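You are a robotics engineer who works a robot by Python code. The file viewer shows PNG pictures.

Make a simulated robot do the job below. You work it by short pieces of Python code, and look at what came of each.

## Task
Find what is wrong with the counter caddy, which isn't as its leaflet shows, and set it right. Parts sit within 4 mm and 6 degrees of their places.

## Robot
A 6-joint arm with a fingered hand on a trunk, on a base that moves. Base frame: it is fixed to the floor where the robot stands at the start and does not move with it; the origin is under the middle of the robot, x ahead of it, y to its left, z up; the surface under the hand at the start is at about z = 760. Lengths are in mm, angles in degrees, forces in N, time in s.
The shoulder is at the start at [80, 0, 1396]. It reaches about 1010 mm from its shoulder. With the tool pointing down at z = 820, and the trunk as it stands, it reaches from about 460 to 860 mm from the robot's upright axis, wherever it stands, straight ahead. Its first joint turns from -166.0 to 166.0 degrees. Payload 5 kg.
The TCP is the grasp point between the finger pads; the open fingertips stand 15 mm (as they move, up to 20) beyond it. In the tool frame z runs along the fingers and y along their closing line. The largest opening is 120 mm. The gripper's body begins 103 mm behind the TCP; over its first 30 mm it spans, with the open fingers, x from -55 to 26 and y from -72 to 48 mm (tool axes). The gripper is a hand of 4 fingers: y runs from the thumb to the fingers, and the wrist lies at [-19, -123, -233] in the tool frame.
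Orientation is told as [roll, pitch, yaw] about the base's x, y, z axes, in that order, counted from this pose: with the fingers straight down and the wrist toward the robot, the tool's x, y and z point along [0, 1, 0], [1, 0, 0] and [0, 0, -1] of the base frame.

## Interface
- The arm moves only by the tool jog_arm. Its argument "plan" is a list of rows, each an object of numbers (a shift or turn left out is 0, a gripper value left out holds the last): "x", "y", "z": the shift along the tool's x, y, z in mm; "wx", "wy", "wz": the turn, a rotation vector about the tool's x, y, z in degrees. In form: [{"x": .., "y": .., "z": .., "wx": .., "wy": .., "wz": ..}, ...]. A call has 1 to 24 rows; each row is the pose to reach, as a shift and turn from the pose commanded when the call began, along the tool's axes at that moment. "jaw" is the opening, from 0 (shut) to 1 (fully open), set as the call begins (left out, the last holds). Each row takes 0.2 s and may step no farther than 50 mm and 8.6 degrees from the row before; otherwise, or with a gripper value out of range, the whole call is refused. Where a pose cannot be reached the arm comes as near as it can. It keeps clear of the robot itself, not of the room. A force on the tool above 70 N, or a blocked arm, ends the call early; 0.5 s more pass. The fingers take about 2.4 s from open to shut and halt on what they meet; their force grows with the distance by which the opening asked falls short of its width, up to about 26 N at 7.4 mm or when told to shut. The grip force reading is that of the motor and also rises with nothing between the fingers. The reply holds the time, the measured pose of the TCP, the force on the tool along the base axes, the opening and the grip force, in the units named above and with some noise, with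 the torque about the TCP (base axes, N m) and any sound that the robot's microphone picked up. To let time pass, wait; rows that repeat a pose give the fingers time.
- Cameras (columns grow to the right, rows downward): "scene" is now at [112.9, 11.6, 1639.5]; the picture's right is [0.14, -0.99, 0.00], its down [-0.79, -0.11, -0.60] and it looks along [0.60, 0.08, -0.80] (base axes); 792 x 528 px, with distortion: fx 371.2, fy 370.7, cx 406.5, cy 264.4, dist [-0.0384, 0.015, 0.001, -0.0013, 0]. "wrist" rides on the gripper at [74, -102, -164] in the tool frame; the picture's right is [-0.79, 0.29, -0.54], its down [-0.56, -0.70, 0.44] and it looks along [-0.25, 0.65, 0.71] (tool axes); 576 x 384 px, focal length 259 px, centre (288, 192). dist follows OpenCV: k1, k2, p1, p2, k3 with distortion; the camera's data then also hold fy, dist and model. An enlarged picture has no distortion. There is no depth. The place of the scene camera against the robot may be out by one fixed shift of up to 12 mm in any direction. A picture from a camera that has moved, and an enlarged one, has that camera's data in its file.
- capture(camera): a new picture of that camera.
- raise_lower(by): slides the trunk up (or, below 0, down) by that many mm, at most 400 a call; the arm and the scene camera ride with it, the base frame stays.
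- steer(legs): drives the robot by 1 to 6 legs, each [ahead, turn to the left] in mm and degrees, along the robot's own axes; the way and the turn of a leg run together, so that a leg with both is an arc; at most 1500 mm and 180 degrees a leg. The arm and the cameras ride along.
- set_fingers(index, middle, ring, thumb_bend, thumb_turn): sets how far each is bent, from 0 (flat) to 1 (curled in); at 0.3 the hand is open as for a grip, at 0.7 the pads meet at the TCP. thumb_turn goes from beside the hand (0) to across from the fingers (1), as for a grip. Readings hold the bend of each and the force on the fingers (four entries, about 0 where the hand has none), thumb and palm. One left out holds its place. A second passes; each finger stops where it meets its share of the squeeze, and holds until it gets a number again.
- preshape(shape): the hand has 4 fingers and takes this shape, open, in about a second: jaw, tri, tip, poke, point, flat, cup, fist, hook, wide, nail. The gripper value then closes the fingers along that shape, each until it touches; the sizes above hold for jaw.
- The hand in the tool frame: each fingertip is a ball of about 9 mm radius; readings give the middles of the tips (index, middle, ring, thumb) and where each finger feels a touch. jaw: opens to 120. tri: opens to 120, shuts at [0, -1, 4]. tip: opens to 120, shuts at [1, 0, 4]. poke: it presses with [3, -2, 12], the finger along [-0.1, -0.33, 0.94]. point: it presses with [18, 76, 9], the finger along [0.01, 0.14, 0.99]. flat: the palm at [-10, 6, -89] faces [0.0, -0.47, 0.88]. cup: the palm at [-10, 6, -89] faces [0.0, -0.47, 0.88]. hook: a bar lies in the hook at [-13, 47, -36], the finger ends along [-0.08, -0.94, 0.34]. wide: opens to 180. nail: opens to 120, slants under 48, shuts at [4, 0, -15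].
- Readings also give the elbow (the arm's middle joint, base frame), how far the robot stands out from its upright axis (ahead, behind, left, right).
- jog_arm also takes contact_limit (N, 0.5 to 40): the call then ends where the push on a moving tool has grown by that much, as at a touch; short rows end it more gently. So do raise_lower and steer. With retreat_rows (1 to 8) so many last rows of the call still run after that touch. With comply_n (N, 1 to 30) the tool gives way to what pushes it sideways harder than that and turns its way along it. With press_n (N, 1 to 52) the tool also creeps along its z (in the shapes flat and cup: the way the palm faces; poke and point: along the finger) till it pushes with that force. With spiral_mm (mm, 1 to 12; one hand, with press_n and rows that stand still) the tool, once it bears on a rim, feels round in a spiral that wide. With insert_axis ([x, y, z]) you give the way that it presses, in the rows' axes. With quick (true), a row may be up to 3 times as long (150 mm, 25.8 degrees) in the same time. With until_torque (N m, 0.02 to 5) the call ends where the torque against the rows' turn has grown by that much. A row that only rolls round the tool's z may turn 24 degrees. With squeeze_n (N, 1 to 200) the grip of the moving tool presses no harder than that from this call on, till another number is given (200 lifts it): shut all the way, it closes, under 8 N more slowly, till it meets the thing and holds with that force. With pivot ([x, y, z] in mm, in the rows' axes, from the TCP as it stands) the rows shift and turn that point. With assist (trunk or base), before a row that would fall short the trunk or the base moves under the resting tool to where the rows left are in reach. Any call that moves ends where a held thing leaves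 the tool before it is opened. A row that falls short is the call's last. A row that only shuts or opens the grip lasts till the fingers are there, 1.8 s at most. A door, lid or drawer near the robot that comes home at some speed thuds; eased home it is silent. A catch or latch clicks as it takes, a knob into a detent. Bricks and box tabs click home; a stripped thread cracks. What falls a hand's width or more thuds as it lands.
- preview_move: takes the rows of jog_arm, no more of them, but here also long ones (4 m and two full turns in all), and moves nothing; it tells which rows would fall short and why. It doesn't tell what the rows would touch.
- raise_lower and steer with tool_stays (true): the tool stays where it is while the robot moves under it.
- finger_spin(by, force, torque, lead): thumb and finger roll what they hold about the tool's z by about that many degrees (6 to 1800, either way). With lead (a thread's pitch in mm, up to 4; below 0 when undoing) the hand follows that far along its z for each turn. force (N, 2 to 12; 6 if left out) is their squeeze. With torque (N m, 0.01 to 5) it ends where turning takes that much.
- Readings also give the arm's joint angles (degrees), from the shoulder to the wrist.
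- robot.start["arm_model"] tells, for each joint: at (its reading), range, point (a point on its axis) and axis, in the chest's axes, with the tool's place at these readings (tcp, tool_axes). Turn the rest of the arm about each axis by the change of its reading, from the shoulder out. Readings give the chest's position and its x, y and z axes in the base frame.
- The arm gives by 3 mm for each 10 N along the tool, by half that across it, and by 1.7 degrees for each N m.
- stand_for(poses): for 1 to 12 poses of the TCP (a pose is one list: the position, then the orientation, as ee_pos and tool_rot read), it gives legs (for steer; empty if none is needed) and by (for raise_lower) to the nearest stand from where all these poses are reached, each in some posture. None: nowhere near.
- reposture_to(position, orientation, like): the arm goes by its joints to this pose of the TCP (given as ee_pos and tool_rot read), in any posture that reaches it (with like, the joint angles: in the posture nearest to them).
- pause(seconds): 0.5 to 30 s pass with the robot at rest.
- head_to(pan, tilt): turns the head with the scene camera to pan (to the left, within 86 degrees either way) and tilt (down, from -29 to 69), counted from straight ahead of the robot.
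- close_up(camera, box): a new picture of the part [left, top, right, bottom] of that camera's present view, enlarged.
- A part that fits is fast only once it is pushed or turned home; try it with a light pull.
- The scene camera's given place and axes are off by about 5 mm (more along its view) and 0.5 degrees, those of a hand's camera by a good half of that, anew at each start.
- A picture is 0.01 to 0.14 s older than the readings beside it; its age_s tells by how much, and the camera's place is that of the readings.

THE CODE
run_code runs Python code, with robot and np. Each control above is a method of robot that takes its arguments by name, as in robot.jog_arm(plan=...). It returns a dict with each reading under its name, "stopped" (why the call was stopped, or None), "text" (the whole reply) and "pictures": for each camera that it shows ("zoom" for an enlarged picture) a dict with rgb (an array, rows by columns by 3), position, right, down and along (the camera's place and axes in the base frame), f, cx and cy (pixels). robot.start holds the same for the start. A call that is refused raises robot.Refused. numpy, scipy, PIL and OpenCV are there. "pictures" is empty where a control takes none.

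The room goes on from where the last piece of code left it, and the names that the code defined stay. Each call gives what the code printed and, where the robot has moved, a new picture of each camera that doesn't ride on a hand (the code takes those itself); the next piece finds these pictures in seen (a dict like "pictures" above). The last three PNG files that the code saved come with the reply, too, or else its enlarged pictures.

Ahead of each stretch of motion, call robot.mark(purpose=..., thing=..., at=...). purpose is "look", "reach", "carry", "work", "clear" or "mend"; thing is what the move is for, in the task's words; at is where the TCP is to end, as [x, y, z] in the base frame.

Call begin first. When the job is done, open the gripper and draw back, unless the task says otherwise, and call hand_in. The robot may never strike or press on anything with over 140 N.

Request:
begin()

```text
The code runs in /workdir/runs/start0.
time: 0.0
ee_pos: [709.4, -85.3, 1025.4]
tool_rot: [0.1, 0.0, 0.0]
wrist_force: [0.2, -0.3, -0.3]
moment: [-0.02, 0.0, 0.0]
opening: 119.6
grasp_force: 0.0
shape: jaw
bend: [0.3, 0.3, 0.3, 0.3, 0.97]
finger forces: [0.0, 0.0, 0.0, 0.0, 0.0, 0.0]
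fingertips: [[8.1, 67.8, 4.4], [-14.2, 68.8, 5.1], [-36.2, 68.6, 0.9], [0.3, -69.2, 2.2]]
joint angles: [11.7, 30.0, 0.0, 101.5, 7.0, -95.0, -8.8]
elbow: [311.0, -47.7, 1063.6]
trunk travel left (down, up): [-675.0, 165.0]
robot x, y, heading: [-0.6, -2.0, -0.0]
stands out: [801.0, 296.0, 338.0, 338.0]
chest position: [0.8, 0.3, 1394.8]
chest axes: [[1.0, 0.0, -0.0001], [0.0, 1.0, 0.0], [0.0001, 0.0, 1.0]]
head pan, tilt: [8.0, 53.0]
at 0 s; pictures: scene
```

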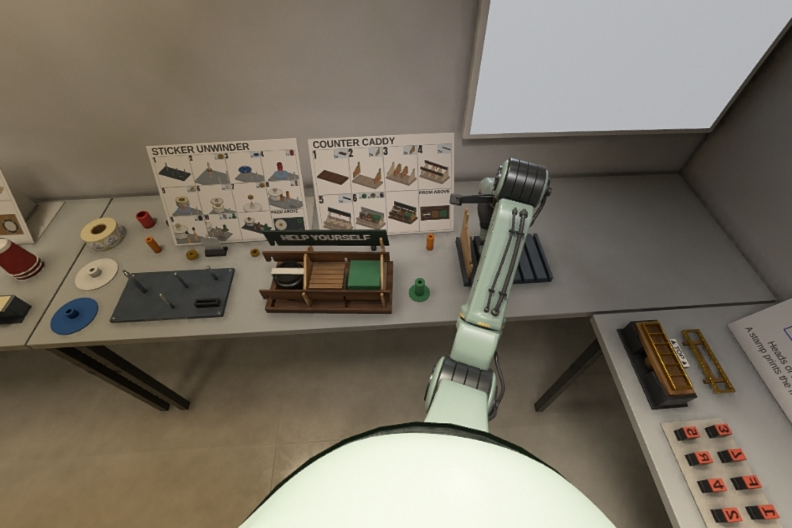

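```python
from PIL import Image
def save(p,name,scale=1):
    im=Image.fromarray(p['rgb'])
    if scale!=1: im=im.resize((int(im.width*scale),int(im.height*scale)),Image.LANCZOS)
    im.save(name)
r=robot.close_up(camera='scene',box=[300,125,465,240]); save(r['pictures']['zoom'],'a.png')
print({k:v for k,v in r['pictures']['zoom'].items() if k!='rgb'}, r['pictures']['zoom']['rgb'].shape)
r=robot.close_up(camera='scene',box=[250,215,410,325]); save(r['pictures']['zoom'],'b.png')
print(robot.start.keys())
print(robot.start['arm_model'])
```

```text
{'position': array([ 112.9,   11.6, 1639.5]), 'right': array([ 0.14  , -0.9902,  0.    ]), 'down': array([-0.7908, -0.1118, -0.6018]), 'along': array([ 0.5959,  0.0843, -0.7986]), 'f': 1671.3, 'cx': 504.5, 'cy': 633.7, 'age_s': 0.049} (524, 792, 3)
dict_keys(['stopped', 'text', 'time', 'ee_pos', 'tool_rot', 'wrist_force', 'moment', 'opening', 'grasp_force', 'shape', 'bend', 'finger forces', 'fingertips', 'joint angles', 'elbow', 'trunk travel left (down, up)', 'robot x, y, heading', 'stands out', 'chest position', 'chest axes', 'head pan, tilt', 'pictures', 'arm_model'])
{'at': [11.73, 30.0, 0.0, 101.5, 7.04, -95.04, -8.79], 'range': [[-164.0, 164.0], [-66.0, 124.0], [0.0, 0.0], [2.0, 147.0], [-164.0, 164.0], [-115.0, 115.0], [-172.0, 172.0]], 'point': [[79.9, 0.1, 105.1], [79.9, 0.0, 0.1], [139.7, -12.4, -105.7], [312.0, -48.1, -333.1], [416.9, -69.9, -290.0], [586.4, -105.1, -136.9], [628.5, -105.1, -192.8]], 'axis': [[0.0001, 0.0, -1.0], [-0.2032, -0.9791, 0.0], [0.0, 0.0, 0.0], [-0.2032, -0.9791, 0.0], [0.7333, -0.1522, 0.6627], [-0.1221, -0.9883, -0.0918], [0.6019, -0.0002, -0.7986]], 'slides': [False, False, False, False, False, False, False], 'tcp': [709.3, -85.7, -369.9], 'tool_axes': [[0.0002, 1.0, -0.0001], [1.0, -0.0002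, 0.0001], [0.0001, -0.0001, -1.0]]}
at 0 s; pictures: a.png, b.png
```

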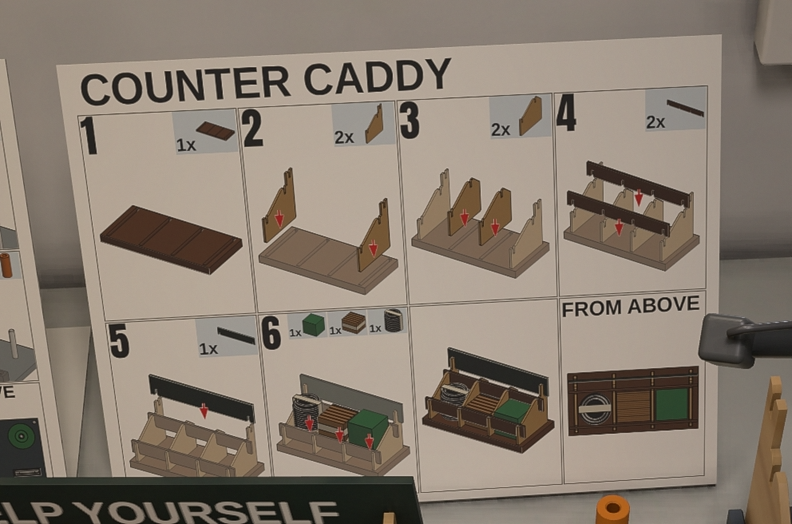

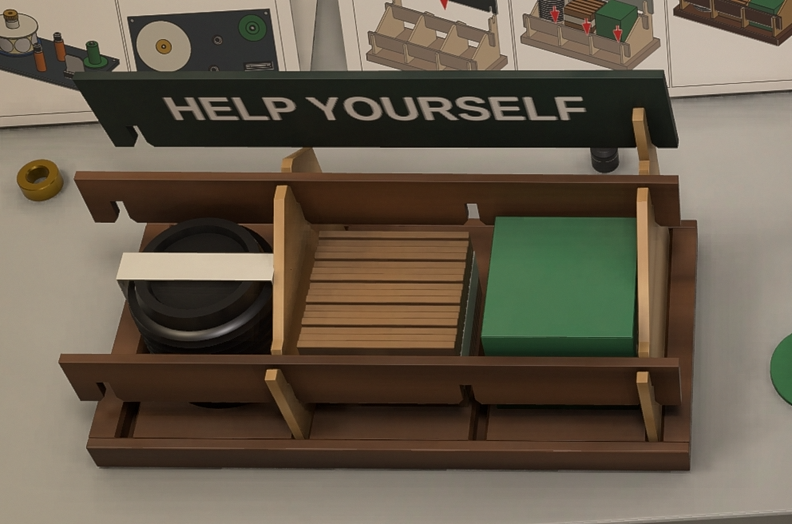

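```python
r=robot.close_up(camera='scene',box=[430,185,570,305]); save(r['pictures']['zoom'],'a.png')
r=robot.close_up(camera='scene',box=[312,140,390,195]); save(r['pictures']['zoom'],'b.png')
r=robot.close_up(camera='scene',box=[382,138,460,193]); save(r['pictures']['zoom'],'c.png')
```

```text
at 0 s; pictures: a.png, b.png, c.png
```

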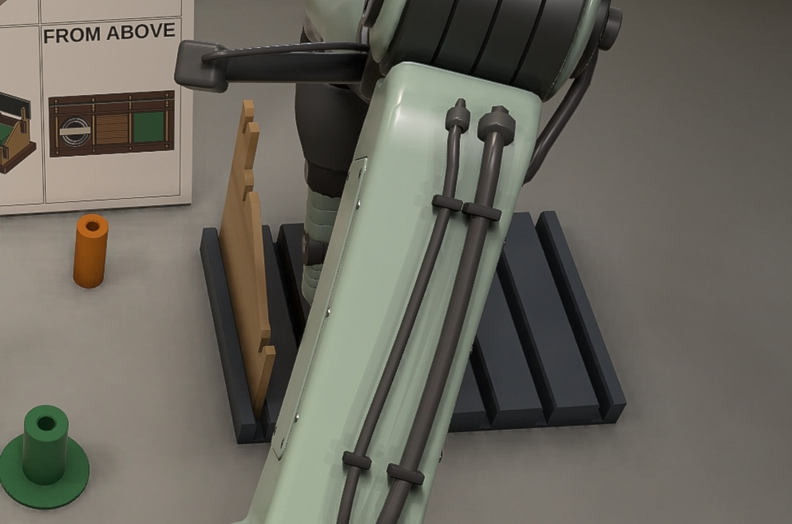

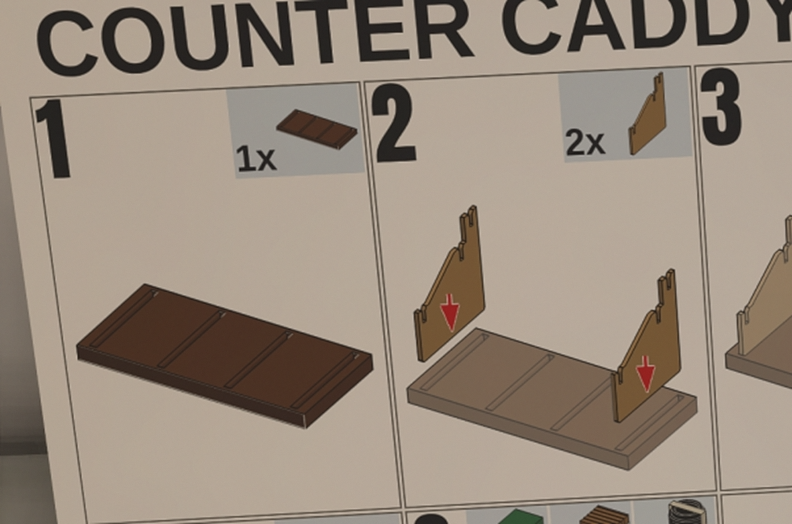

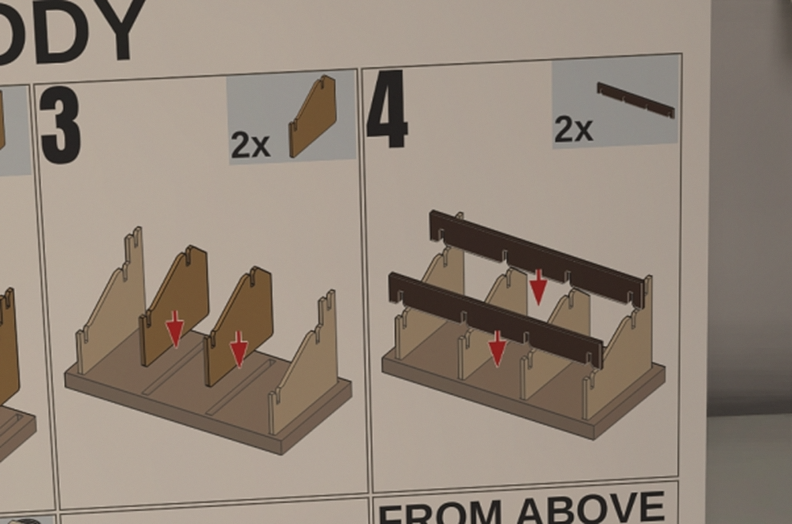

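```python
r=robot.close_up(camera='scene',box=[315,185,393,237]); save(r['pictures']['zoom'],'a.png')
r=robot.close_up(camera='scene',box=[382,183,460,235]); save(r['pictures']['zoom'],'b.png')
r=robot.close_up(camera='scene',box=[0,130,330,350]); save(r['pictures']['zoom'],'c.png')
```

```text
at 0 s; pictures: a.png, b.png, c.png
```

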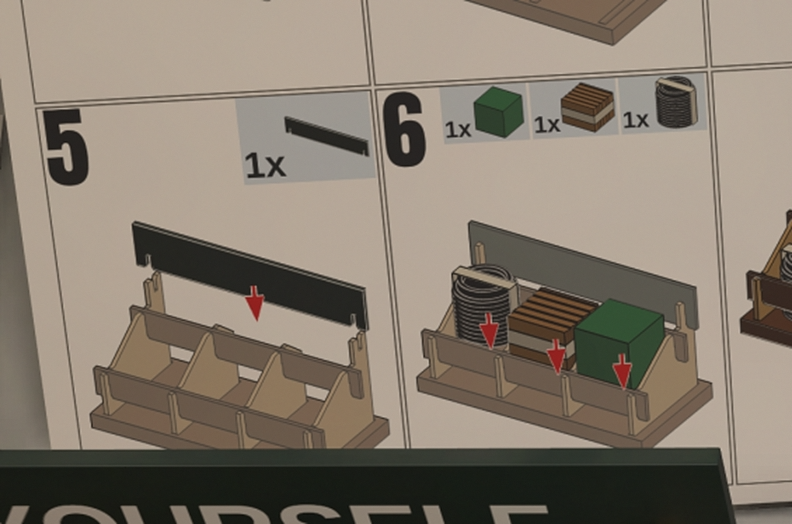

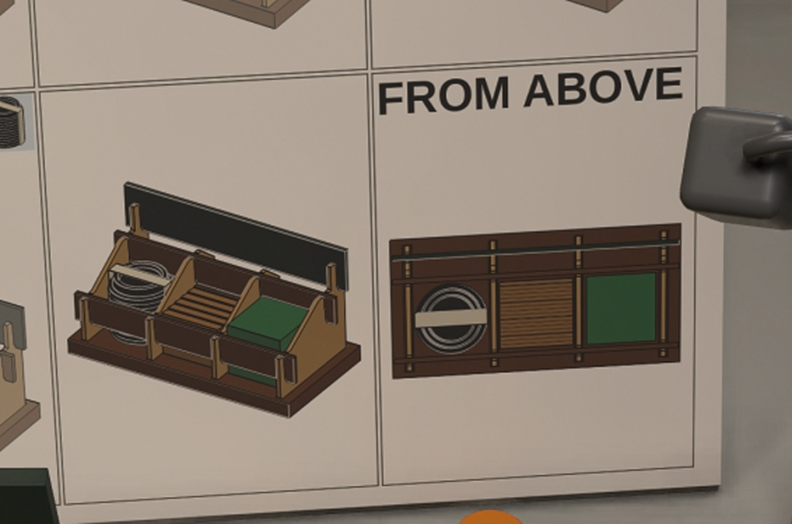

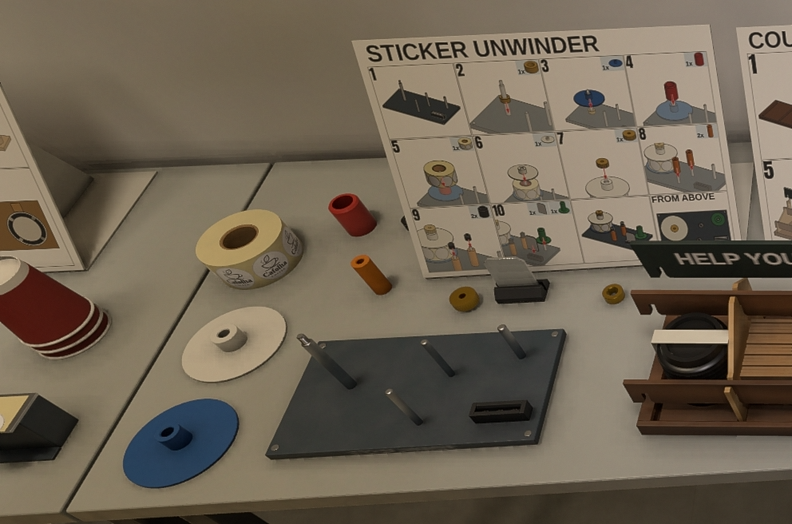

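```python
r=robot.capture(camera='wrist'); W0=r['pictures']['wrist']; save(W0,'a.png',2)
print({k:v for k,v in W0.items() if k!='rgb'})
S0=robot.capture(camera='scene')['pictures']['scene']
print({k:v for k,v in S0.items() if k!='rgb'})
r=robot.close_up(camera='scene',box=[255,222,335,320]); save(r['pictures']['zoom'],'b.png'); ZL=r['pictures']['zoom']
r=robot.close_up(camera='scene',box=[325,222,405,320]); save(r['pictures']['zoom'],'c.png'); ZR=r['pictures']['zoom']
```

```text
{'position': array([ 607.2,  -11.8, 1188.6]), 'right': array([ 0.2891, -0.7888,  0.5424]), 'down': array([-0.7005, -0.5604, -0.4417]), 'along': array([ 0.6524, -0.2524, -0.7146]), 'f': 258.7, 'cx': 288.0, 'cy': 192.0, 'age_s': 0.04}
{'position': array([ 112.9,   11.6, 1639.5]), 'right': array([ 0.14  , -0.9902,  0.    ]), 'down': array([-0.7908, -0.1118, -0.6018]), 'along': array([ 0.5959,  0.0843, -0.7986]), 'f': 371.2, 'cx': 406.5, 'cy': 264.4, 'fy': 370.7, 'dist': array([-0.0384,  0.015 ,  0.001 , -0.0013,  0.    ]), 'model': 'radial', 'age_s': 0.049}
at 0 s; pictures: a.png, b.png, c.png
```

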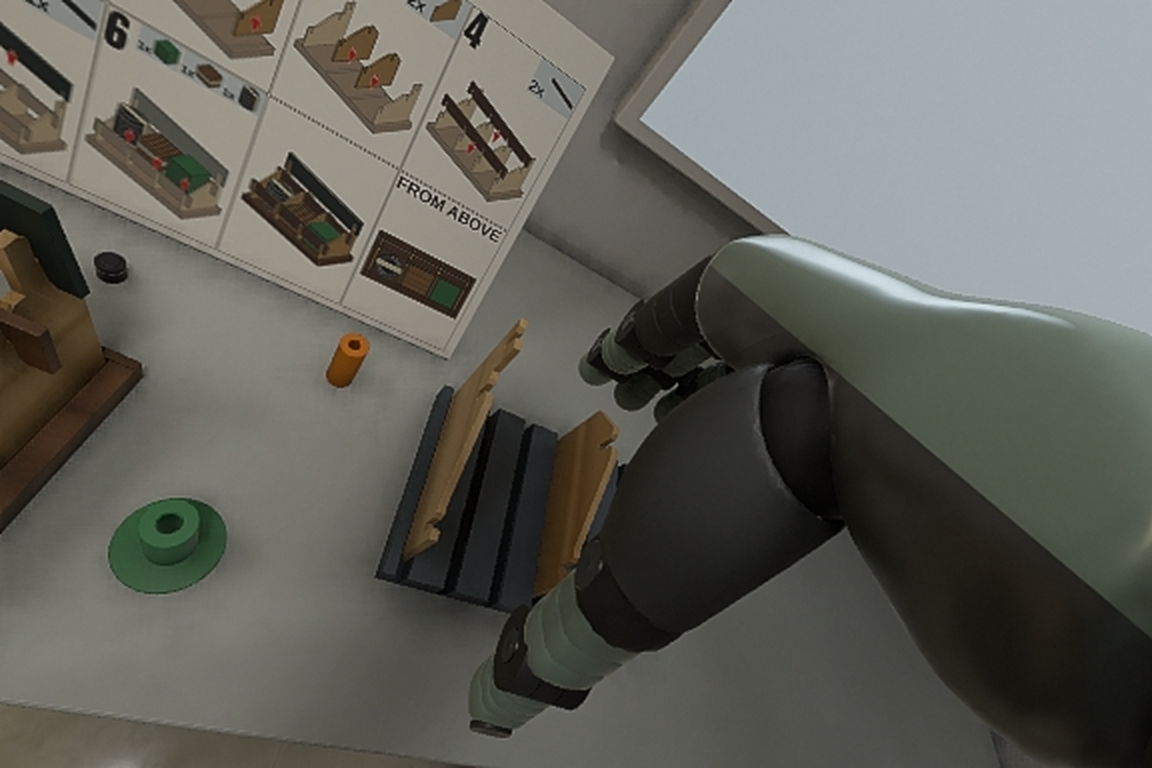

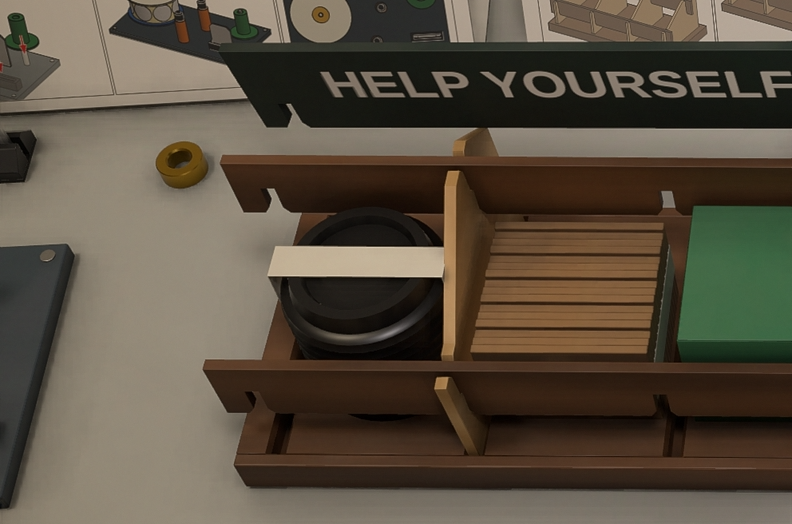

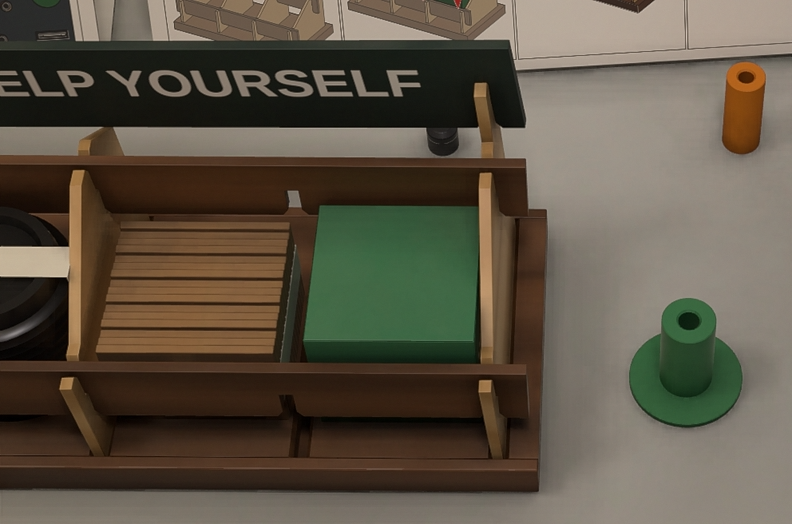

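```python
import cv2
from scipy.spatial.transform import Rotation as Rot
np.set_printoptions(precision=1,suppress=True)
def ray(p,u,v):
    if 'dist' in p and p['dist'] is not None:
        K=np.array([[p['f'],0,p['cx']],[0,p.get('fy',p['f']),p['cy']],[0,0,1]])
        x,y=cv2.undistortPoints(np.array([[[u,v]]],float),K,np.array(p['dist'],float))[0,0]
    else:
        x=(u-p['cx'])/p['f']; y=(v-p['cy'])/p['f']
    d=np.array(p['along'])+x*np.array(p['right'])+y*np.array(p['down'])
    return np.array(p['position'],float),d/np.linalg.norm(d)
def onz(p,u,v,z):
    o,d=ray(p,u,v); return o+d*(z-o[2])/d[2]
def onplane(p,u,v,p0,n):
    o,d=ray(p,u,v); n=np.array(n,float); return o+d*((np.array(p0)-o)@n)/(d@n)
def proj(p,P):
    P=np.atleast_2d(np.array(P,float))-p['position']
    c=np.stack([P@p['right'],P@p['down'],P@p['along']],1)
    if 'dist' in p and p['dist'] is not None:
        K=np.array([[p['f'],0,p['cx']],[0,p.get('fy',p['f']),p['cy']],[0,0,1]])
        return cv2.projectPoints(c,np.zeros(3),np.zeros(3),K,np.array(p['dist'],float))[0][:,0]
    return np.stack([p['cx']+p['f']*c[:,0]/c[:,2],p['cy']+p['f']*c[:,1]/c[:,2]],1)
def tri(*obs):
    A=np.zeros((3,3));b=np.zeros(3);rs=[]
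    for p,u,v in obs:
        o,d=ray(p,u,v);M=np.eye(3)-np.outer(d,d);A+=M;b+=M@o;rs.append((o,M))
    X=np.linalg.solve(A,b)
    return X,[round(float(np.linalg.norm(M@(X-o))),1) for o,M in rs]
def zoom(box,cam='scene'):
    return robot.close_up(camera=cam,box=box)['pictures']['zoom']
from PIL import ImageDraw
def grid(p,name,scale=1.5,gamma=0.75,step=50,segs=None,pts=None,crop=None):
    a=(255*(p['rgb']/255.)**gamma).astype(np.uint8)
    im=Image.fromarray(a)
    x0=y0=0
    if crop is not None:
        im=im.crop(crop); x0,y0=crop[:2]
    w,h=im.size
    im=im.resize((int(w*scale),int(h*scale)),Image.BICUBIC)
    d=ImageDraw.Draw(im)
    T=lambda u,v:((u-x0+.5)*scale-.5,(v-y0+.5)*scale-.5)
    if step:
        for u in range((x0//step+1)*step,x0+w,step):
            X=T(u,0)[0]; d.line([X,0,X,8],fill='yellow'); d.text((X+2,8),str(u),fill='yellow')
        for v in range((y0//step+1)*step,y0+h,step):
            Y=T(0,v)[1]; d.line([0,Y,8,Y],fill='yellow'); d.text((10,Y-5),str(v),fill='yellow')
        for u in range((x0//step+1)*step,x0+w,step):
            for v in range((y0//step+1)*step,y0+h,step):
                X,Y=T(u,v); d.line([X-2,Y,X+2,Y],fill='cyan'); d.line([X,Y-2,X,Y+2],fill='cyan')
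    if segs:
        for s in segs:
            q=proj(p,s[0]); d.line([T(*x) for x in q],fill=s[1],width=1)
    if pts is not None:
        for x in proj(p,pts):
            X,Y=T(*x); d.ellipse([X-3,Y-3,X+3,Y+3],outline='red')
    im.save(name)
Z1=zoom([255,225,387,313]); Z2=zoom([300,228,420,316]); Z3=zoom([440,200,572,288])
for z in (Z1,Z2,Z3): print(z['f'],z['cx'],z['cy'],z['rgb'].shape)
grid(Z1,'a.png');grid(Z2,'b.png');grid(Z3,'c.png')
```

```text
2194.7 903.8 234.9 (524, 792, 3)
2200.9 672.2 216.7 (524, 792, 3)
2184.3 -194.8 383.7 (524, 792, 3)
at 0 s; pictures: a.png, b.png, c.png
```

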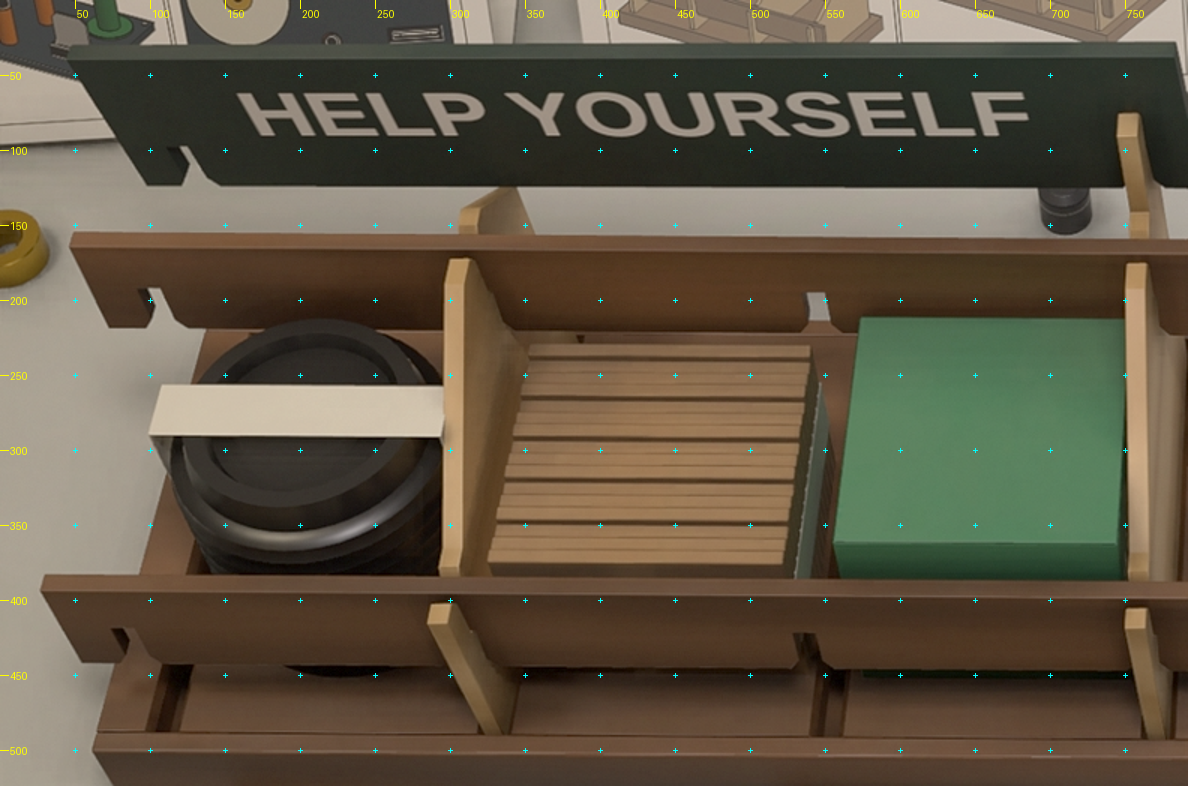

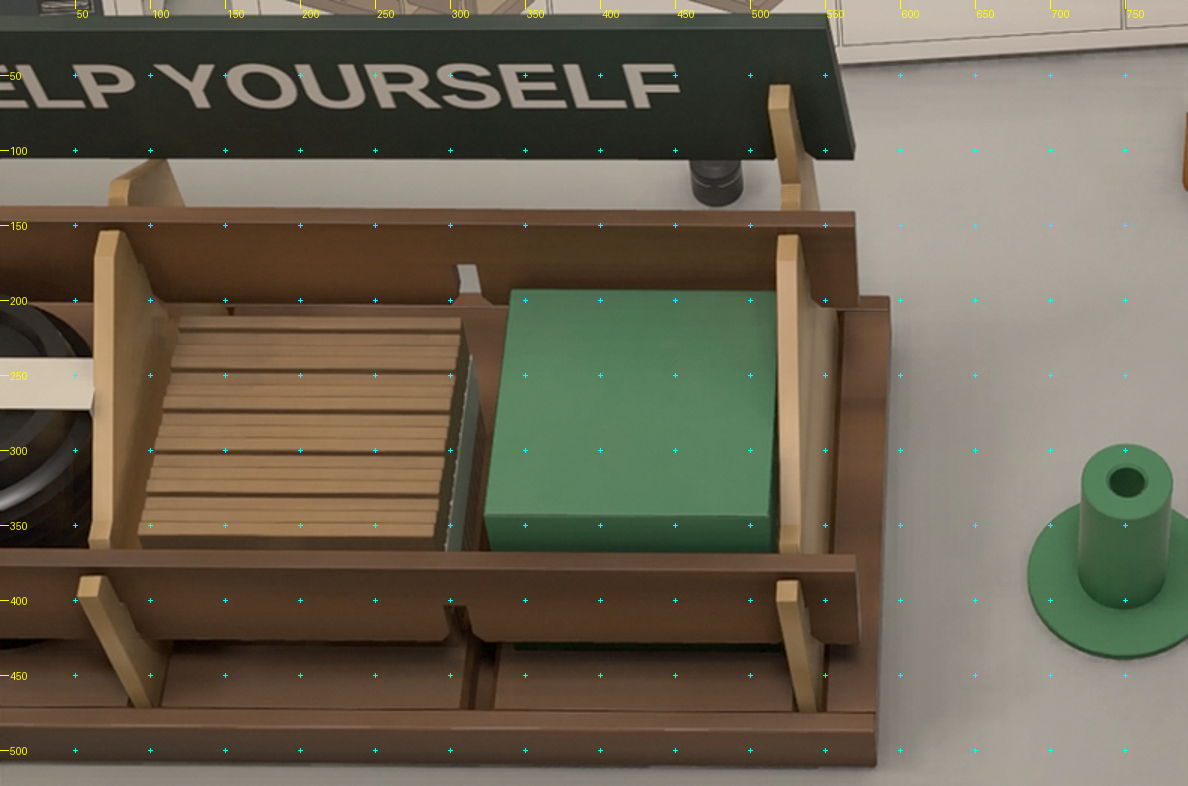

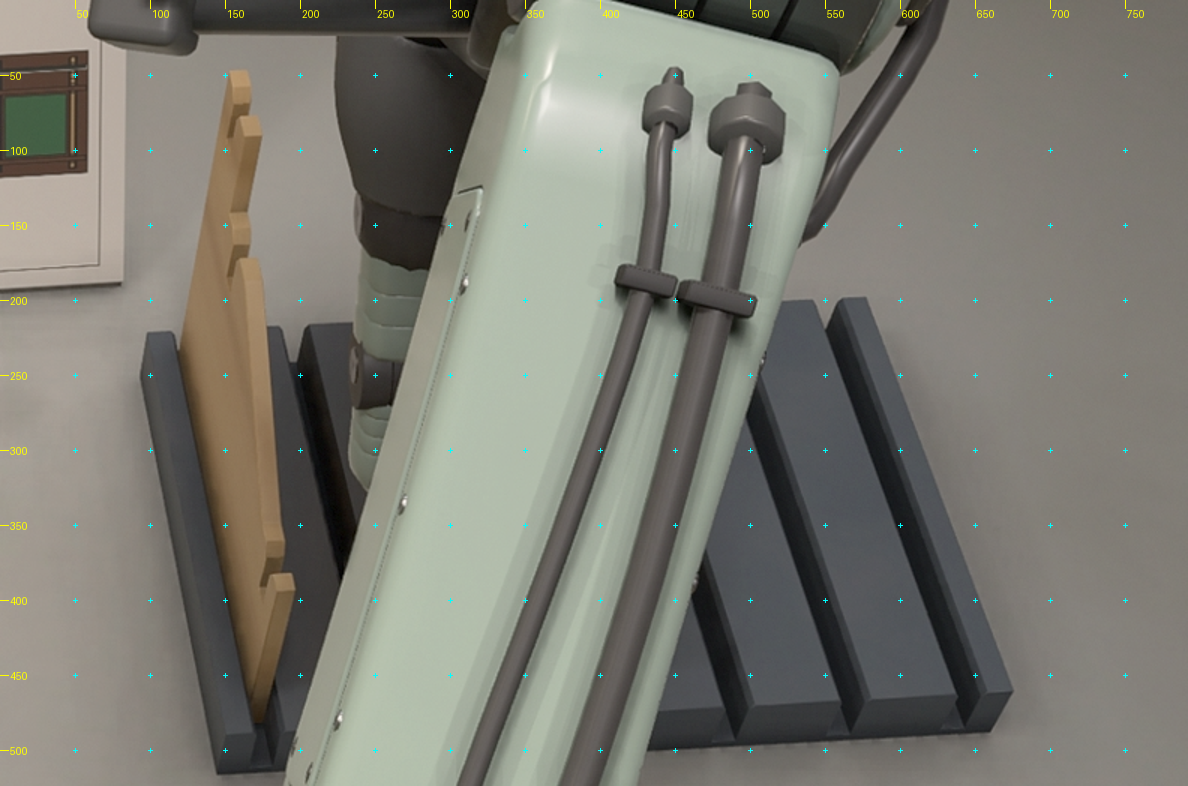

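```python
Z4=zoom([255,250,387,338]); grid(Z4,'a.png')
print('base FR bottom',onz(Z2,584,511,760))
for z in (775,778,780,782): print(z,'FR top',onz(Z2,582,486,z),'BR top',onz(Z2,592,197,z),'FL top',onz(Z1,61,499,z), 'BL',onz(Z1,137,219,z))
print('rack FL bot',onz(Z3,145,516,760),'FR bot',onz(Z3,660,487,760))
for z in (778,780,782,785): print(z,'FL',onz(Z3,149,489,z),'FR',onz(Z3,675,460,z),'BL',onz(Z3,98,222,z),'BR',onz(Z3,577,198,z))
# triangulation with wrist
print(tri((Z3,160,47),(W0,523/2,320/2)))
print(tri((Z3,145,516),(W0,376/2,576/2)))
print(tri((Z3,98,222),(W0,446/2,386/2)))
print(tri((Z2,592,197),(W0,141/2,363/2)))
print(tri((Z2,751,321),(W0,169/2,521/2)))
print(tri((Z2,569,106),(W0,85/2,299/2)))
```

```text
base FR bottom [597.7 120.7 760. ]
775 FR top [601.9 121.8 775. ] BR top [764.5 143.9 775. ] FL top [556.5 459.3 775. ] BL [714.5 480.8 775. ]
778 FR top [600.2 121.4 778. ] BR top [762.2 143.4 778. ] FL top [555.  457.8 778. ] BL [712.4 479.2 778. ]
780 FR top [599.1 121.2 780. ] BR top [760.7 143.1 780. ] FL top [554.  456.7 780. ] BL [711.  478.1 780. ]
782 FR top [598.  120.9 782. ] BR top [759.2 142.8 782. ] FL top [552.9 455.7 782. ] BL [709.6 477.  782. ]
rack FL bot [713. -69. 760.] FR bot [ 765.1 -316.5  760. ]
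778 FL [716.5 -68.5 778. ] FR [ 768.8 -318.3  778. ] BL [882.  -34.3 778. ] BR [ 934.2 -283.6  778. ]
780 FL [715.1 -68.3 780. ] FR [ 767.3 -317.6  780. ] BL [880.3 -34.2 780. ] BR [ 932.3 -282.9  780. ]
782 FL [713.7 -68.1 782. ] FR [ 765.8 -316.8  782. ] BL [878.5 -34.1 782. ] BR [ 930.4 -282.2  782. ]
785 FL [711.6 -67.8 785. ] FR [ 763.5 -315.7  785. ] BL [875.8 -33.9 785. ] BR [ 927.6 -281.2  785. ]
(array([889.2, -51.6, 901.8]), [2.0, 2.0])
(array([719.7, -72.1, 750.9]), [2.3, 2.3])
(array([892.3, -37.3, 767. ]), [2.4, 2.4])
(array([764.3, 143.8, 775.2]), [0.1, 0.1])
(array([679.9,  55.1, 806.9]), [0.3, 0.3])
(array([741.3, 148.1, 872.9]), [0.7, 0.7])
at 0 s; pictures: a.png
```

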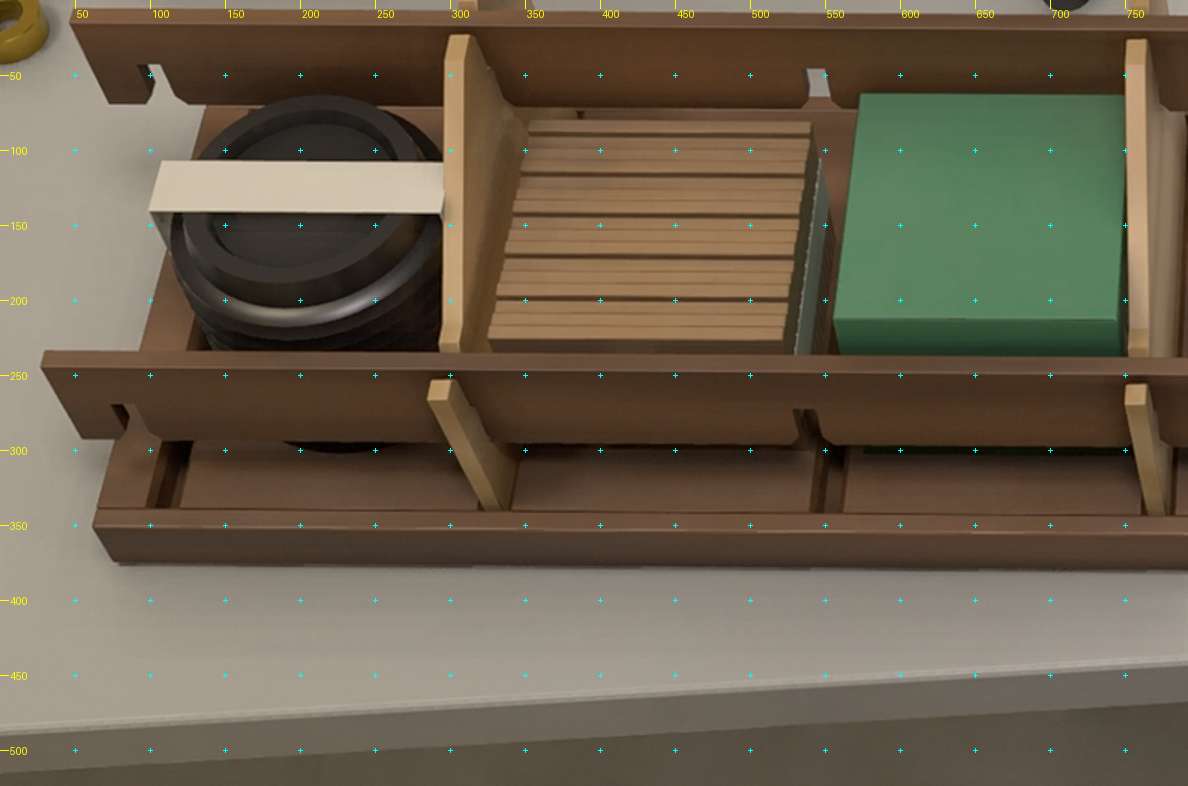

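```python
th=np.radians(7.66)
A=np.array([np.cos(th),np.sin(th),0]);B=np.array([-np.sin(th),np.cos(th),0]);Zv=np.array([0,0,1.])
O=np.array([598,120.9,760.])
def loc(P): P=np.array(P)-O; return np.array([P@A,P@B,P[2]])
def glob(a,b,z): return O+a*A+b*B+z*Zv
def onb(p,u,v,b): return loc(onplane(p,u,v,glob(0,b,0),B))
def ona(p,u,v,a): return loc(onplane(p,u,v,glob(a,0,0),A))
def onh(p,u,v,h): return loc(onz(p,u,v,760+h))
print('grooves front', [onh(Z1,u,v,22) for u,v in [(98,488),(120,488),(320,490),(340,490),(539,491),(562,491),(761,492),(783,492)]])
print('groove back', onh(Z2,558,207,22), onh(Z1,390,223,22))
print('corners',onh(Z2,582,486,22),onh(Z2,592,197,22),onh(Z1,61,499,22),onh(Z1,137,219,22))
# divider (groove 2nd from left): right face
for b in (214,215,216):
  print(b)
  for n,u,v in [('front bot',334,489),('front top',298,415),('front top back',302,402),('after notch',307,383),('slope start',307,376),('slope end',309,188),('top',312,172),('behind',318,139),('back top',343,125)]:
    print('  ',n,onb(Z1,u,v,b))
# symmetrical ends of rails: solve for a such that the centre is at b=169
for n,l,r_ in [('front rail top front',(Z1,27,393),(Z2,570,380)),('front rail top back',(Z1,30,383),(Z2,570,369)),('front rail bot',(Z1,55,441),(Z2,573,429)),('back rail top front',(Z1,46,164),(Z2,570,150)),('back rail top back',(Z1,48,155),(Z2,570,141)),('back rail bot',(Z1,73,218),(Z2,573,204)),('sign top front',(Z1,46,39),(Z2,551,19)),('sign bot',(Z1,98,123),(Z2,569,106))]:
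    best=min(np.arange(0,170,.25),key=lambda a:abs((ona(*l,a)[1]+ona(*r_,a)[1])/2-169))
    print(n,ona(*l,best),ona(*r_,best))
print('table front edge',onz(S0,100,343,760),onz(S0,600,312,760),'back',onz(S0,600,176,760),onz(S0,470,182,760))
print('side table',onz(S0,592,316,760),onz(S0,660,500,760))
```

```text
grooves front [array([  5.8, 322.5,  22. ]), array([  5.8, 312.6,  22. ]), array([  5.4, 222.4,  22. ]), array([  5.5, 213.4,  22. ]), array([  5.5, 123.8,  22. ]), array([  5.6, 113.5,  22. ]), array([ 5.7, 24. , 22. ]), array([ 5.8, 14.1, 22. ])]
groove back [156.4  16.7  22. ] [156.5 213.2  22. ]
corners [-0.  0. 22.] [162.7   0.2  22. ] [ -0.  337.8  22. ] [158.1 338.   22. ]
214
   front bot [  1.7 214.   29.2]
   front top [ -3.  214.   98.4]
   front top back [  4.5 214.   96.6]
   after notch [ 15.  214.   95.2]
   slope start [ 17.4 214.   97. ]
   slope end [ 82.3 214.  144. ]
   top [ 90.6 214.  144.5]
   behind [107.7 214.  145.9]
   back top [139.2 214.  117.7]
215
   front bot [  3.6 215.   25.9]
   front top [ -1.1 215.   95.3]
   front top back [  6.5 215.   93.6]
   after notch [ 17.  215.   92.1]
   slope start [ 19.4 215.   94. ]
   slope end [ 84.5 215.  141.1]
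   top [ 92.8 215.  141.7]
   behind [110.1 215.  143.1]
   back top [141.7 215.  114.7]
216
   front bot [  5.6 216.   22.6]
   front top [  0.8 216.   92.3]
   front top back [  8.4 216.   90.5]
   after notch [ 19.  216.   89.1]
   slope start [ 21.4 216.   90.9]
   slope end [ 86.8 216.  138.3]
   top [ 95.1 216.  138.8]
   behind [112.4 216.  140.3]
   back top [144.1 216.  111.8]
front rail top front [ 12.8 334.6  89.6] [12.7  3.3 89.4]
front rail top back [ 17.8 334.5  89.8] [17.8  3.5 90.2]
front rail bot [ 12.5 334.5  51.1] [12.5  3.5 50. ]
back rail top front [101.  333.4 136. ] [101.    4.7 135.8]
back rail top back [105.3 333.2 137. ] [105.3   4.8 136.7]
back rail bot [101.  333.3  97.4] [101.    4.8  97.2]
sign top front [131.5 326.1 183.1] [131.5  11.9 186.2]
sign bot [148.7 330.2 106.7] [148.7   7.8 108.3]
table front edge [405.  856.6 760. ] [ 682.1 -442.5  760. ] back [1273.  -543.5  760. ] [1167.5  -69.   760. ]
side table [ 666.3 -418.5  760. ] [ 246.1 -492.4  760. ]
at 0 s; pictures: none, as the robot has not moved
```

```python
g=onh(Z1,660,452,22);print('green bottom',g, 'top front',ona(Z1,556,361,g[0]),ona(Z1,745,363,g[0]))
h=ona(Z1,556,361,g[0])[2];print('green back',onh(Z1,573,211,h))
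print('lids bottom',onh(Z1,228,451,22))
for h in (95,100,105,110,115): print(h,'bail',onh(Z1,99,290,h),onh(Z1,108,256,h),onh(Z1,294,291,h))
for h in (70,75,80,85): print(h,'stirrers',onh(Z1,326,375,h),onh(Z1,522,376,h),onh(Z1,539,231,h),onh(Z1,353,230,h))
AM=robot.start['arm_model']
JI=[0,1,3,4,5,6]
ax=np.array(AM['axis'])[JI];ax/=np.linalg.norm(ax,axis=1)[:,None];pt=np.array(AM['point'])[JI];q0=np.array(AM['at'])[JI];rng=np.array(AM['range'])[JI]
Rt0=np.array(AM['tool_axes']).T; p0=np.array(AM['tcp'])
def fk(q,pts=False):
    R=np.eye(3);t=np.zeros(3);P=[]
    for i in range(6):
        P.append(R@pt[i]+t)
        Ri=Rot.from_rotvec(ax[i]*np.radians(q[i]-q0[i])).as_matrix()
        t=R@(pt[i]-Ri@pt[i])+t;R=R@Ri
    if pts: return R@p0+t,R@Rt0,P
    return R@p0+t,R@Rt0
R00=np.array([[0,1,0],[1,0,0],[0,0,-1.]]).T
def rpy2R(r): return Rot.from_euler('xyz',r,degrees=True).as_matrix()@R00
def R2rpy(R): return Rot.from_matrix(R@R00.T).as_euler('xyz',degrees=True)
from scipy.optimize import least_squares
def ik(P,R,base,qi=None):
    # base=(x,y,heading,chest z)
    Rb=Rot.from_euler('z',base[2],degrees=True).as_matrix()
    Pc=Rb.T@(np.array(P,float)-[base[0],base[1],base[3]]);Rc=Rb.T@R
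    def f(q):
        p,r=fk(q);return np.r_[p-Pc,300*Rot.from_matrix(r@Rc.T).as_rotvec()]
    s=least_squares(f,q0 if qi is None else qi,bounds=(rng[:,0],rng[:,1]),xtol=1e-4,ftol=1e-4,max_nfev=40)
    return s.x,np.linalg.norm(s.fun)
poses={'sign':(glob(135,169,175),7.7),'signup':(glob(135,169,235),7.7),'back':(glob(103,169,127),7.7),'front':(glob(15,169,80),7.7),'frontup':(glob(15,169,170),7.7),
'wall':(glob(90,317.6,125),-82.3),'wallup':(glob(90,317.6,260),-82.3),'div':(glob(85,118.6,125),-82.3),'divup':(glob(85,118.6,260),-82.3),
's0':([805,-65,880],-78.3),'s0up':([805,-65,1020],-78.3),'s3':([825,-175,880],-78.3),'s6':([845,-285,805],-78.3),'s6up':([845,-285,960],-78.3),'s4':([830,-212,795],-78.3)}
for base in [(170,100,10,1395),(170,100,10,1320),(170,60,10,1300),(200,60,10,1320)]:
    print(base)
    for k,(P,y) in poses.items():
        q,e=ik(P,rpy2R([0,0,y]),base);print('  ',k,q,round(e,1))
```

```text
green bottom [26.3 70.9 22. ] top front [ 26.3 108.9  96.1] [26.3 28.  95.4]
green back [107.5 109.5  96.1]
lids bottom [ 25.5 267.7  22. ]
95 bail [ 63.2 313.7  95. ] [ 81.7 313.9  95. ] [ 63.2 228.   95. ]
100 bail [ 59.6 311.4 100. ] [ 78.  311.7 100. ] [ 59.6 226.2 100. ]
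105 bail [ 56.  309.2 105. ] [ 74.4 309.4 105. ] [ 56.1 224.5 105. ]
110 bail [ 52.5 306.9 110. ] [ 70.7 307.1 110. ] [ 52.5 222.8 110. ]
115 bail [ 48.9 304.6 115. ] [ 67.  304.8 115. ] [ 49. 221. 115.]
70 stirrers [ 35.7 214.6  70. ] [ 35.7 128.2  70. ] [115.8 129.2  70. ] [115.8 215.4  70. ]
75 stirrers [ 32.4 213.   75. ] [ 32.4 127.1  75. ] [112.  128.2  75. ] [112.  213.8  75. ]
80 stirrers [ 29.1 211.4  80. ] [ 29.2 126.1  80. ] [108.3 127.1  80. ] [108.3 212.2  80. ]
85 stirrers [ 25.8 209.8  85. ] [ 25.9 125.   85. ] [104.5 126.   85. ] [104.5 210.6  85. ]
(170, 100, 10, 1395)
   sign [-14.7   6.  121.  -10.1 -91.2  13.5] 0.0
   signup [ -14.7   11.3  126.2  -10.3 -101.6   11.6] 0.0
   back [-16.2  -1.2 120.6 -11.1 -83.9  16.2] 0.0
   front [-22.3 -15.2 125.4 -15.  -76.2  23.7] 0.0
   frontup [-22.3  -9.7 137.1 -14.5 -92.9  19.4] 0.0
   wall [ -40.8   33.4   62.2  -32.1 -115.   122.3] 66.6
   wallup [ -40.6   28.1   86.6  -42.7 -115.   106.9] 151.4
   div [ -22.5    9.6  101.8  -40.  -115.    96. ] 49.1
   divup [ -22.2   10.   117.2  -48.5 -115.    81.9] 119.7
   s0 [ 17.   21.4  89.2 -35.  -95.7  63.1] 0.0
   s0up [  17.    29.5  101.4  -38.  -112.2   50.6] 0.0
   s3 [ 28.   27.6  79.1 -31.6 -86.8  56.5] 0.0
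   s6 [ 37.1  38.6  47.3 -31.4 -64.3  59.6] 0.0
   s6up [ 37.1  39.6  71.5 -28.  -86.4  46.7] 0.0
   s4 [ 31.3  29.9  61.  -32.1 -71.6  62.1] 0.0
(170, 100, 10, 1320)
   sign [ -14.7   12.8  127.3  -10.4 -104.2   11.1] 0.0
   signup [ -14.7   20.   130.7  -11.1 -114.5    9. ] 0.0
   back [-16.2   4.4 128.5 -11.1 -97.2  13.6] 0.0
   front [-22.3 -10.9 135.3 -14.5 -90.   20.1] 0.0
   frontup [ -22.3   -1.2  144.8  -15.3 -108.6   15.1] 0.0
   wall [ -40.4   30.6   75.   -37.2 -115.   114.5] 116.8
   wallup [ -41.5   28.4   96.   -51.5 -115.    96.6] 187.7
   div [ -22.     9.1  111.1  -44.1 -115.    88.4] 89.7
   divup [ -23.3   13.4  122.5  -56.5 -115.    72.4] 153.4
   s0 [  17.    24.9   96.8  -36.2 -104.8   56.5] 0.0
   s0up [  16.8   34.1  104.7  -41.  -115.    44.8] 23.7
   s3 [ 28.   30.6  87.  -31.7 -96.2  50.7] 0.0
   s6 [ 37.1  37.6  61.8 -28.9 -76.   52.4] 0.0
   s6up [ 37.1  43.6  77.2 -28.1 -94.9  42.2] 0.0
   s4 [ 31.3  30.   73.4 -30.6 -82.3  55.4] 0.0
(170, 60, 10, 1300)
   sign [ -20.    17.   125.4  -13.8 -107.1   14. ] 0.0
   signup [ -20.    23.3  128.2  -14.7 -115.    11.6] 6.7
   back [ -21.9    8.7  127.1  -14.5 -100.9   16.9] 0.0
   front [-29.1  -5.9 134.5 -18.4 -95.6  24.1] 0.0
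   frontup [ -29.1    4.6  142.9  -20.  -113.4   17.8] 0.0
   wall [ -43.6   72.1    2.   -25.5 -111.8  136.4] 83.6
   wallup [ -43.9   37.6   83.   -49.9 -115.   101.6] 193.7
   div [ -26.    11.9  108.9  -44.9 -115.    90.8] 108.7
   divup [ -27.9   17.1  119.4  -59.2 -115.    73.5] 169.9
   s0 [  12.5   25.8   99.1  -38.3 -109.6   57.6] 0.0
   s0up [  12.1   34.   106.2  -44.3 -115.    46. ] 43.6
   s3 [  24.    30.3   91.3  -33.6 -101.3   51.5] 0.0
   s6 [ 33.7  34.9  69.9 -29.7 -82.4  52.6] 0.0
   s6up [  33.7   42.6   82.9  -29.9 -100.4   42.4] 0.0
   s4 [ 27.5  28.5  79.4 -31.7 -88.   56.2] 0.0
(200, 60, 10, 1320)
   sign [ -22.3   12.   128.6  -15.1 -105.6   15.9] 0.0
   signup [ -22.3   18.8  132.   -16.1 -115.    13. ] 3.4
   back [-24.5   3.7 129.4 -16.  -98.8  19.5] 0.0
   front [-33.2 -10.8 135.2 -20.5 -92.7  28.7] 0.0
   frontup [ -33.2   -1.1  144.7  -21.9 -110.6   21.6] 0.0
   wall [ -46.    69.9    2.   -24.2 -111.7  139.4] 91.3
   wallup [ -46.2   30.9   90.7  -49.1 -115.   103.7] 199.4
   div [ -27.8    7.1  112.1  -43.1 -115.    94.2] 108.1
   divup [ -29.4   11.   123.7  -56.7 -115.    77.8] 172.4
   s0 [  12.7   20.8  103.6  -38.1 -109.1   57.8] 0.0
   s0up [  12.3   28.5  112.1  -44.2 -115.    45.7] 44.4
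   s3 [  24.8   25.4   96.1  -33.3 -100.8   51. ] 0.0
   s6 [ 34.9  30.1  74.9 -29.2 -82.   51.5] 0.0
   s6up [  34.9   37.7   88.8  -29.5 -100.8   41. ] 0.0
   s4 [ 28.5  23.7  83.8 -31.4 -87.2  55.6] 0.0
at 0 s; pictures: none, as the robot has not moved
```

```python
wr_t=Rt0.T@(pt[4]-p0); ax7_t=Rt0.T@ax[5]; print(wr_t,ax7_t*100)
L1=np.linalg.norm(pt[2]-pt[1]);L2=np.linalg.norm(pt[4]-pt[2])
def quick(P,R,base):
    h=np.radians(base[2]);S=np.array([base[0]+80*np.cos(h),base[1]+80*np.sin(h),base[3]])
    W=np.array(P)+R@wr_t-S;r=np.hypot(*W[:2]);D=np.linalg.norm(W)
    if D>L1+L2-1: return None
    al=np.degrees(np.arctan2(r,-W[2])-np.arccos((L1**2+D*D-L2**2)/(2*L1*D)))
    el=180-np.degrees(np.arccos((L1**2+L2**2-D*D)/(2*L1*L2)))
    j2=al-5.43;j4=el+101.5-(125.0-35.43)
    e=np.radians(j2+j4-90);fa=np.array([W[0]/r*np.cos(e),W[1]/r*np.cos(e),np.sin(e)])
    return j2,j4,np.degrees(np.arccos(fa@(R@ax7_t))),D
print(quick([709.4,-85.3,1025.4],R00,(0,0,0,1395)))
def margin(P,R,base):
    s=quick(P,R,base)
    if s is None: return -99
    return min(147-s[1],115-s[2],(745-s[3])/3)
def plist(wy):
    L=[(glob(135,169,175),7.7),(glob(135,169,230),7.7),(glob(15,169,80),7.7),(glob(15,169,170),7.7),
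    (glob(90,317.6,125),wy),(glob(90,317.6,235),wy),(glob(85,118.6,125),wy),(glob(85,118.6,250),wy),
    ([805,-65,880],wy+4),([805,-65,1000],wy+4),([825,-175,880],wy+4),([845,-285,800],-78.3),([845,-285,930],-78.3),([830,-212,795],-78.3)]
    return [(P,rpy2R([0,0,y])) for P,y in L]
for wy in (97.7,-82.3):
    PL=plist(wy);res=[]
    for x in range(60,260,20):
        for y in range(-120,360,20):
            # distance from table edge
            dt=(588-x)*np.cos(np.radians(12))-y*np.sin(np.radians(12))
            if dt<370: continue
            for z in range(1300,1561,20):
                b=(x,y,10,z);res.append((min(margin(P,R,b) for P,R in PL),b,round(dt)))
    res.sort(reverse=True);print(wy,res[:8])
```

```text
[ -19.4 -122.9 -233. ] [ 0.  60.2 79.9]
(np.float64(30.02512841042168), np.float64(101.5299308691782), np.float64(95.09221478457948), np.float64(534.9753591805602))
97.7 [(np.float64(2.7255258975823864), (220, -120, 10, 1540), 385), (np.float64(1.51518792684188), (200, -120, 10, 1520), 404), (np.float64(1.2265129050392716), (220, -100, 10, 1540), 381), (np.float64(0.2891496100311741), (220, -120, 10, 1520), 385), (np.float64(-0.23668579657479918), (200, -100, 10, 1520), 400), (np.float64(-0.3074686033951745), (180, -120, 10, 1500), 424), (np.float64(-0.32995089828735047), (200, -120, 10, 1500), 404), (np.float64(-0.6934648204384359), (220, -100, 10, 1520), 381)]
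-82.3 [(np.float64(-14.545555347470696), (200, 40, 10, 1520), 371), (np.float64(-14.921944001758476), (200, 20, 10, 1520), 375), (np.float64(-15.229441631760864), (180, 40, 10, 1500), 391), (np.float64(-15.566855203322007), (180, 20, 10, 1500), 395), (np.float64(-16.066959135013406), (160, 20, 10, 1480), 414), (np.float64(-16.420647921894073), (140, 20, 10, 1460), 434), (np.float64(-16.89595352496991), (200, 40, 10, 1500), 371), (np.float64(-17.002615063913908), (180, 60, 10, 1480), 387)]
at 0 s; pictures: none, as the robot has not moved
```

```python
def Rwall(yaw,tilt,side=1):
    return Rot.from_euler('z',yaw,degrees=True).as_matrix()@Rot.from_euler('y',-tilt,degrees=True).as_matrix()@Rot.from_euler('z',90*side,degrees=True).as_matrix()@R00
def plist(t,side):
    L=[(glob(135,169,175),7.7),(glob(135,169,230),7.7),(glob(15,169,80),7.7),(glob(15,169,170),7.7),
    ([845,-285,800],-78.3),([845,-285,930],-78.3),([830,-212,795],-78.3),([830,-212,960],-78.3)]
    L=[(P,rpy2R([0,0,y])) for P,y in L]
    L+=[(P,Rwall(7.7,t,side)) for P in (glob(85,317.6,120),glob(85,317.6,235),glob(85,118.6,120),glob(85,118.6,250))]
    L+=[(P,Rwall(11.7,t,side)) for P in ([805,-65,880],[805,-65,1000],[825,-175,880])]
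    return L
for side in (1,-1):
  for t in (15,25,35):
    PL=plist(t,side);res=[]
    for x in range(60,260,20):
        for y in range(-120,200,20):
            dt=(588-x)*np.cos(np.radians(12))-y*np.sin(np.radians(12))
            if dt<370: continue
            for z in range(1300,1561,20):
                b=(x,y,10,z);res.append((round(float(min(margin(P,R,b) for P,R in PL)),1),b,round(dt)))
    res.sort(reverse=True);print(side,t,res[:5])
PL=plist(25,1)
for b in [(150,0,0,1395),(130,0,0,1395),(170,0,0,1395),(150,0,0,1430)]:
    print(b,[round(float(margin(P,R,b))) for P,R in PL])
```

```text
1 15 [(9.5, (220, -120, 10, 1540), 385), (8.8, (200, -120, 10, 1520), 404), (8.6, (220, -100, 10, 1540), 381), (7.9, (180, -120, 10, 1500), 424), (7.6, (200, -100, 10, 1520), 400)]
1 25 [(13.6, (220, -120, 10, 1520), 385), (12.5, (200, -120, 10, 1500), 404), (12.2, (220, -100, 10, 1520), 381), (11.5, (180, -120, 10, 1480), 424), (11.3, (220, -120, 10, 1500), 385)]
1 35 [(16.6, (220, -100, 10, 1500), 381), (16.2, (220, -120, 10, 1500), 385), (15.6, (200, -100, 10, 1480), 400), (15.1, (220, -80, 10, 1500), 377), (14.9, (200, -120, 10, 1480), 404)]
-1 15 [(-6.5, (200, 40, 10, 1520), 371), (-6.8, (200, 20, 10, 1520), 375), (-7.1, (180, 40, 10, 1500), 391), (-7.4, (200, 0, 10, 1520), 380), (-7.4, (180, 20, 10, 1500), 395)]
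-1 25 [(-1.2, (160, -20, 10, 1500), 423), (-1.6, (200, 0, 10, 1520), 380), (-1.9, (200, 20, 10, 1520), 375), (-1.9, (180, 0, 10, 1500), 399), (-2.2, (200, -20, 10, 1520), 384)]
-1 35 [(2.9, (160, -20, 10, 1480), 423), (2.7, (200, 0, 10, 1520), 380), (2.2, (180, 0, 10, 1500), 399), (1.6, (140, -20, 10, 1460), 442), (1.5, (180, -20, 10, 1500), 403)]
(150, 0, 0, 1395) [25, 17, 33, 19, 16, 24, 24, 15, 43, 26, 30, 12, 12, 0, 12]
(130, 0, 0, 1395) [26, 18, 35, 20, 11, 26, 18, 16, 43, 27, 30, 12, 14, 2, 13]
(170, 0, 0, 1395) [24, 15, 31, 18, 21, 23, 29, 13, 43, 25, 30, 11, 10, -2, 9]
(150, 0, 0, 1430) [30, 22, 38, 25, 10, 29, 17, 19, 48, 31, 35, 17, 16, 3, 13]
at 0 s; pictures: none, as the robot has not moved
```

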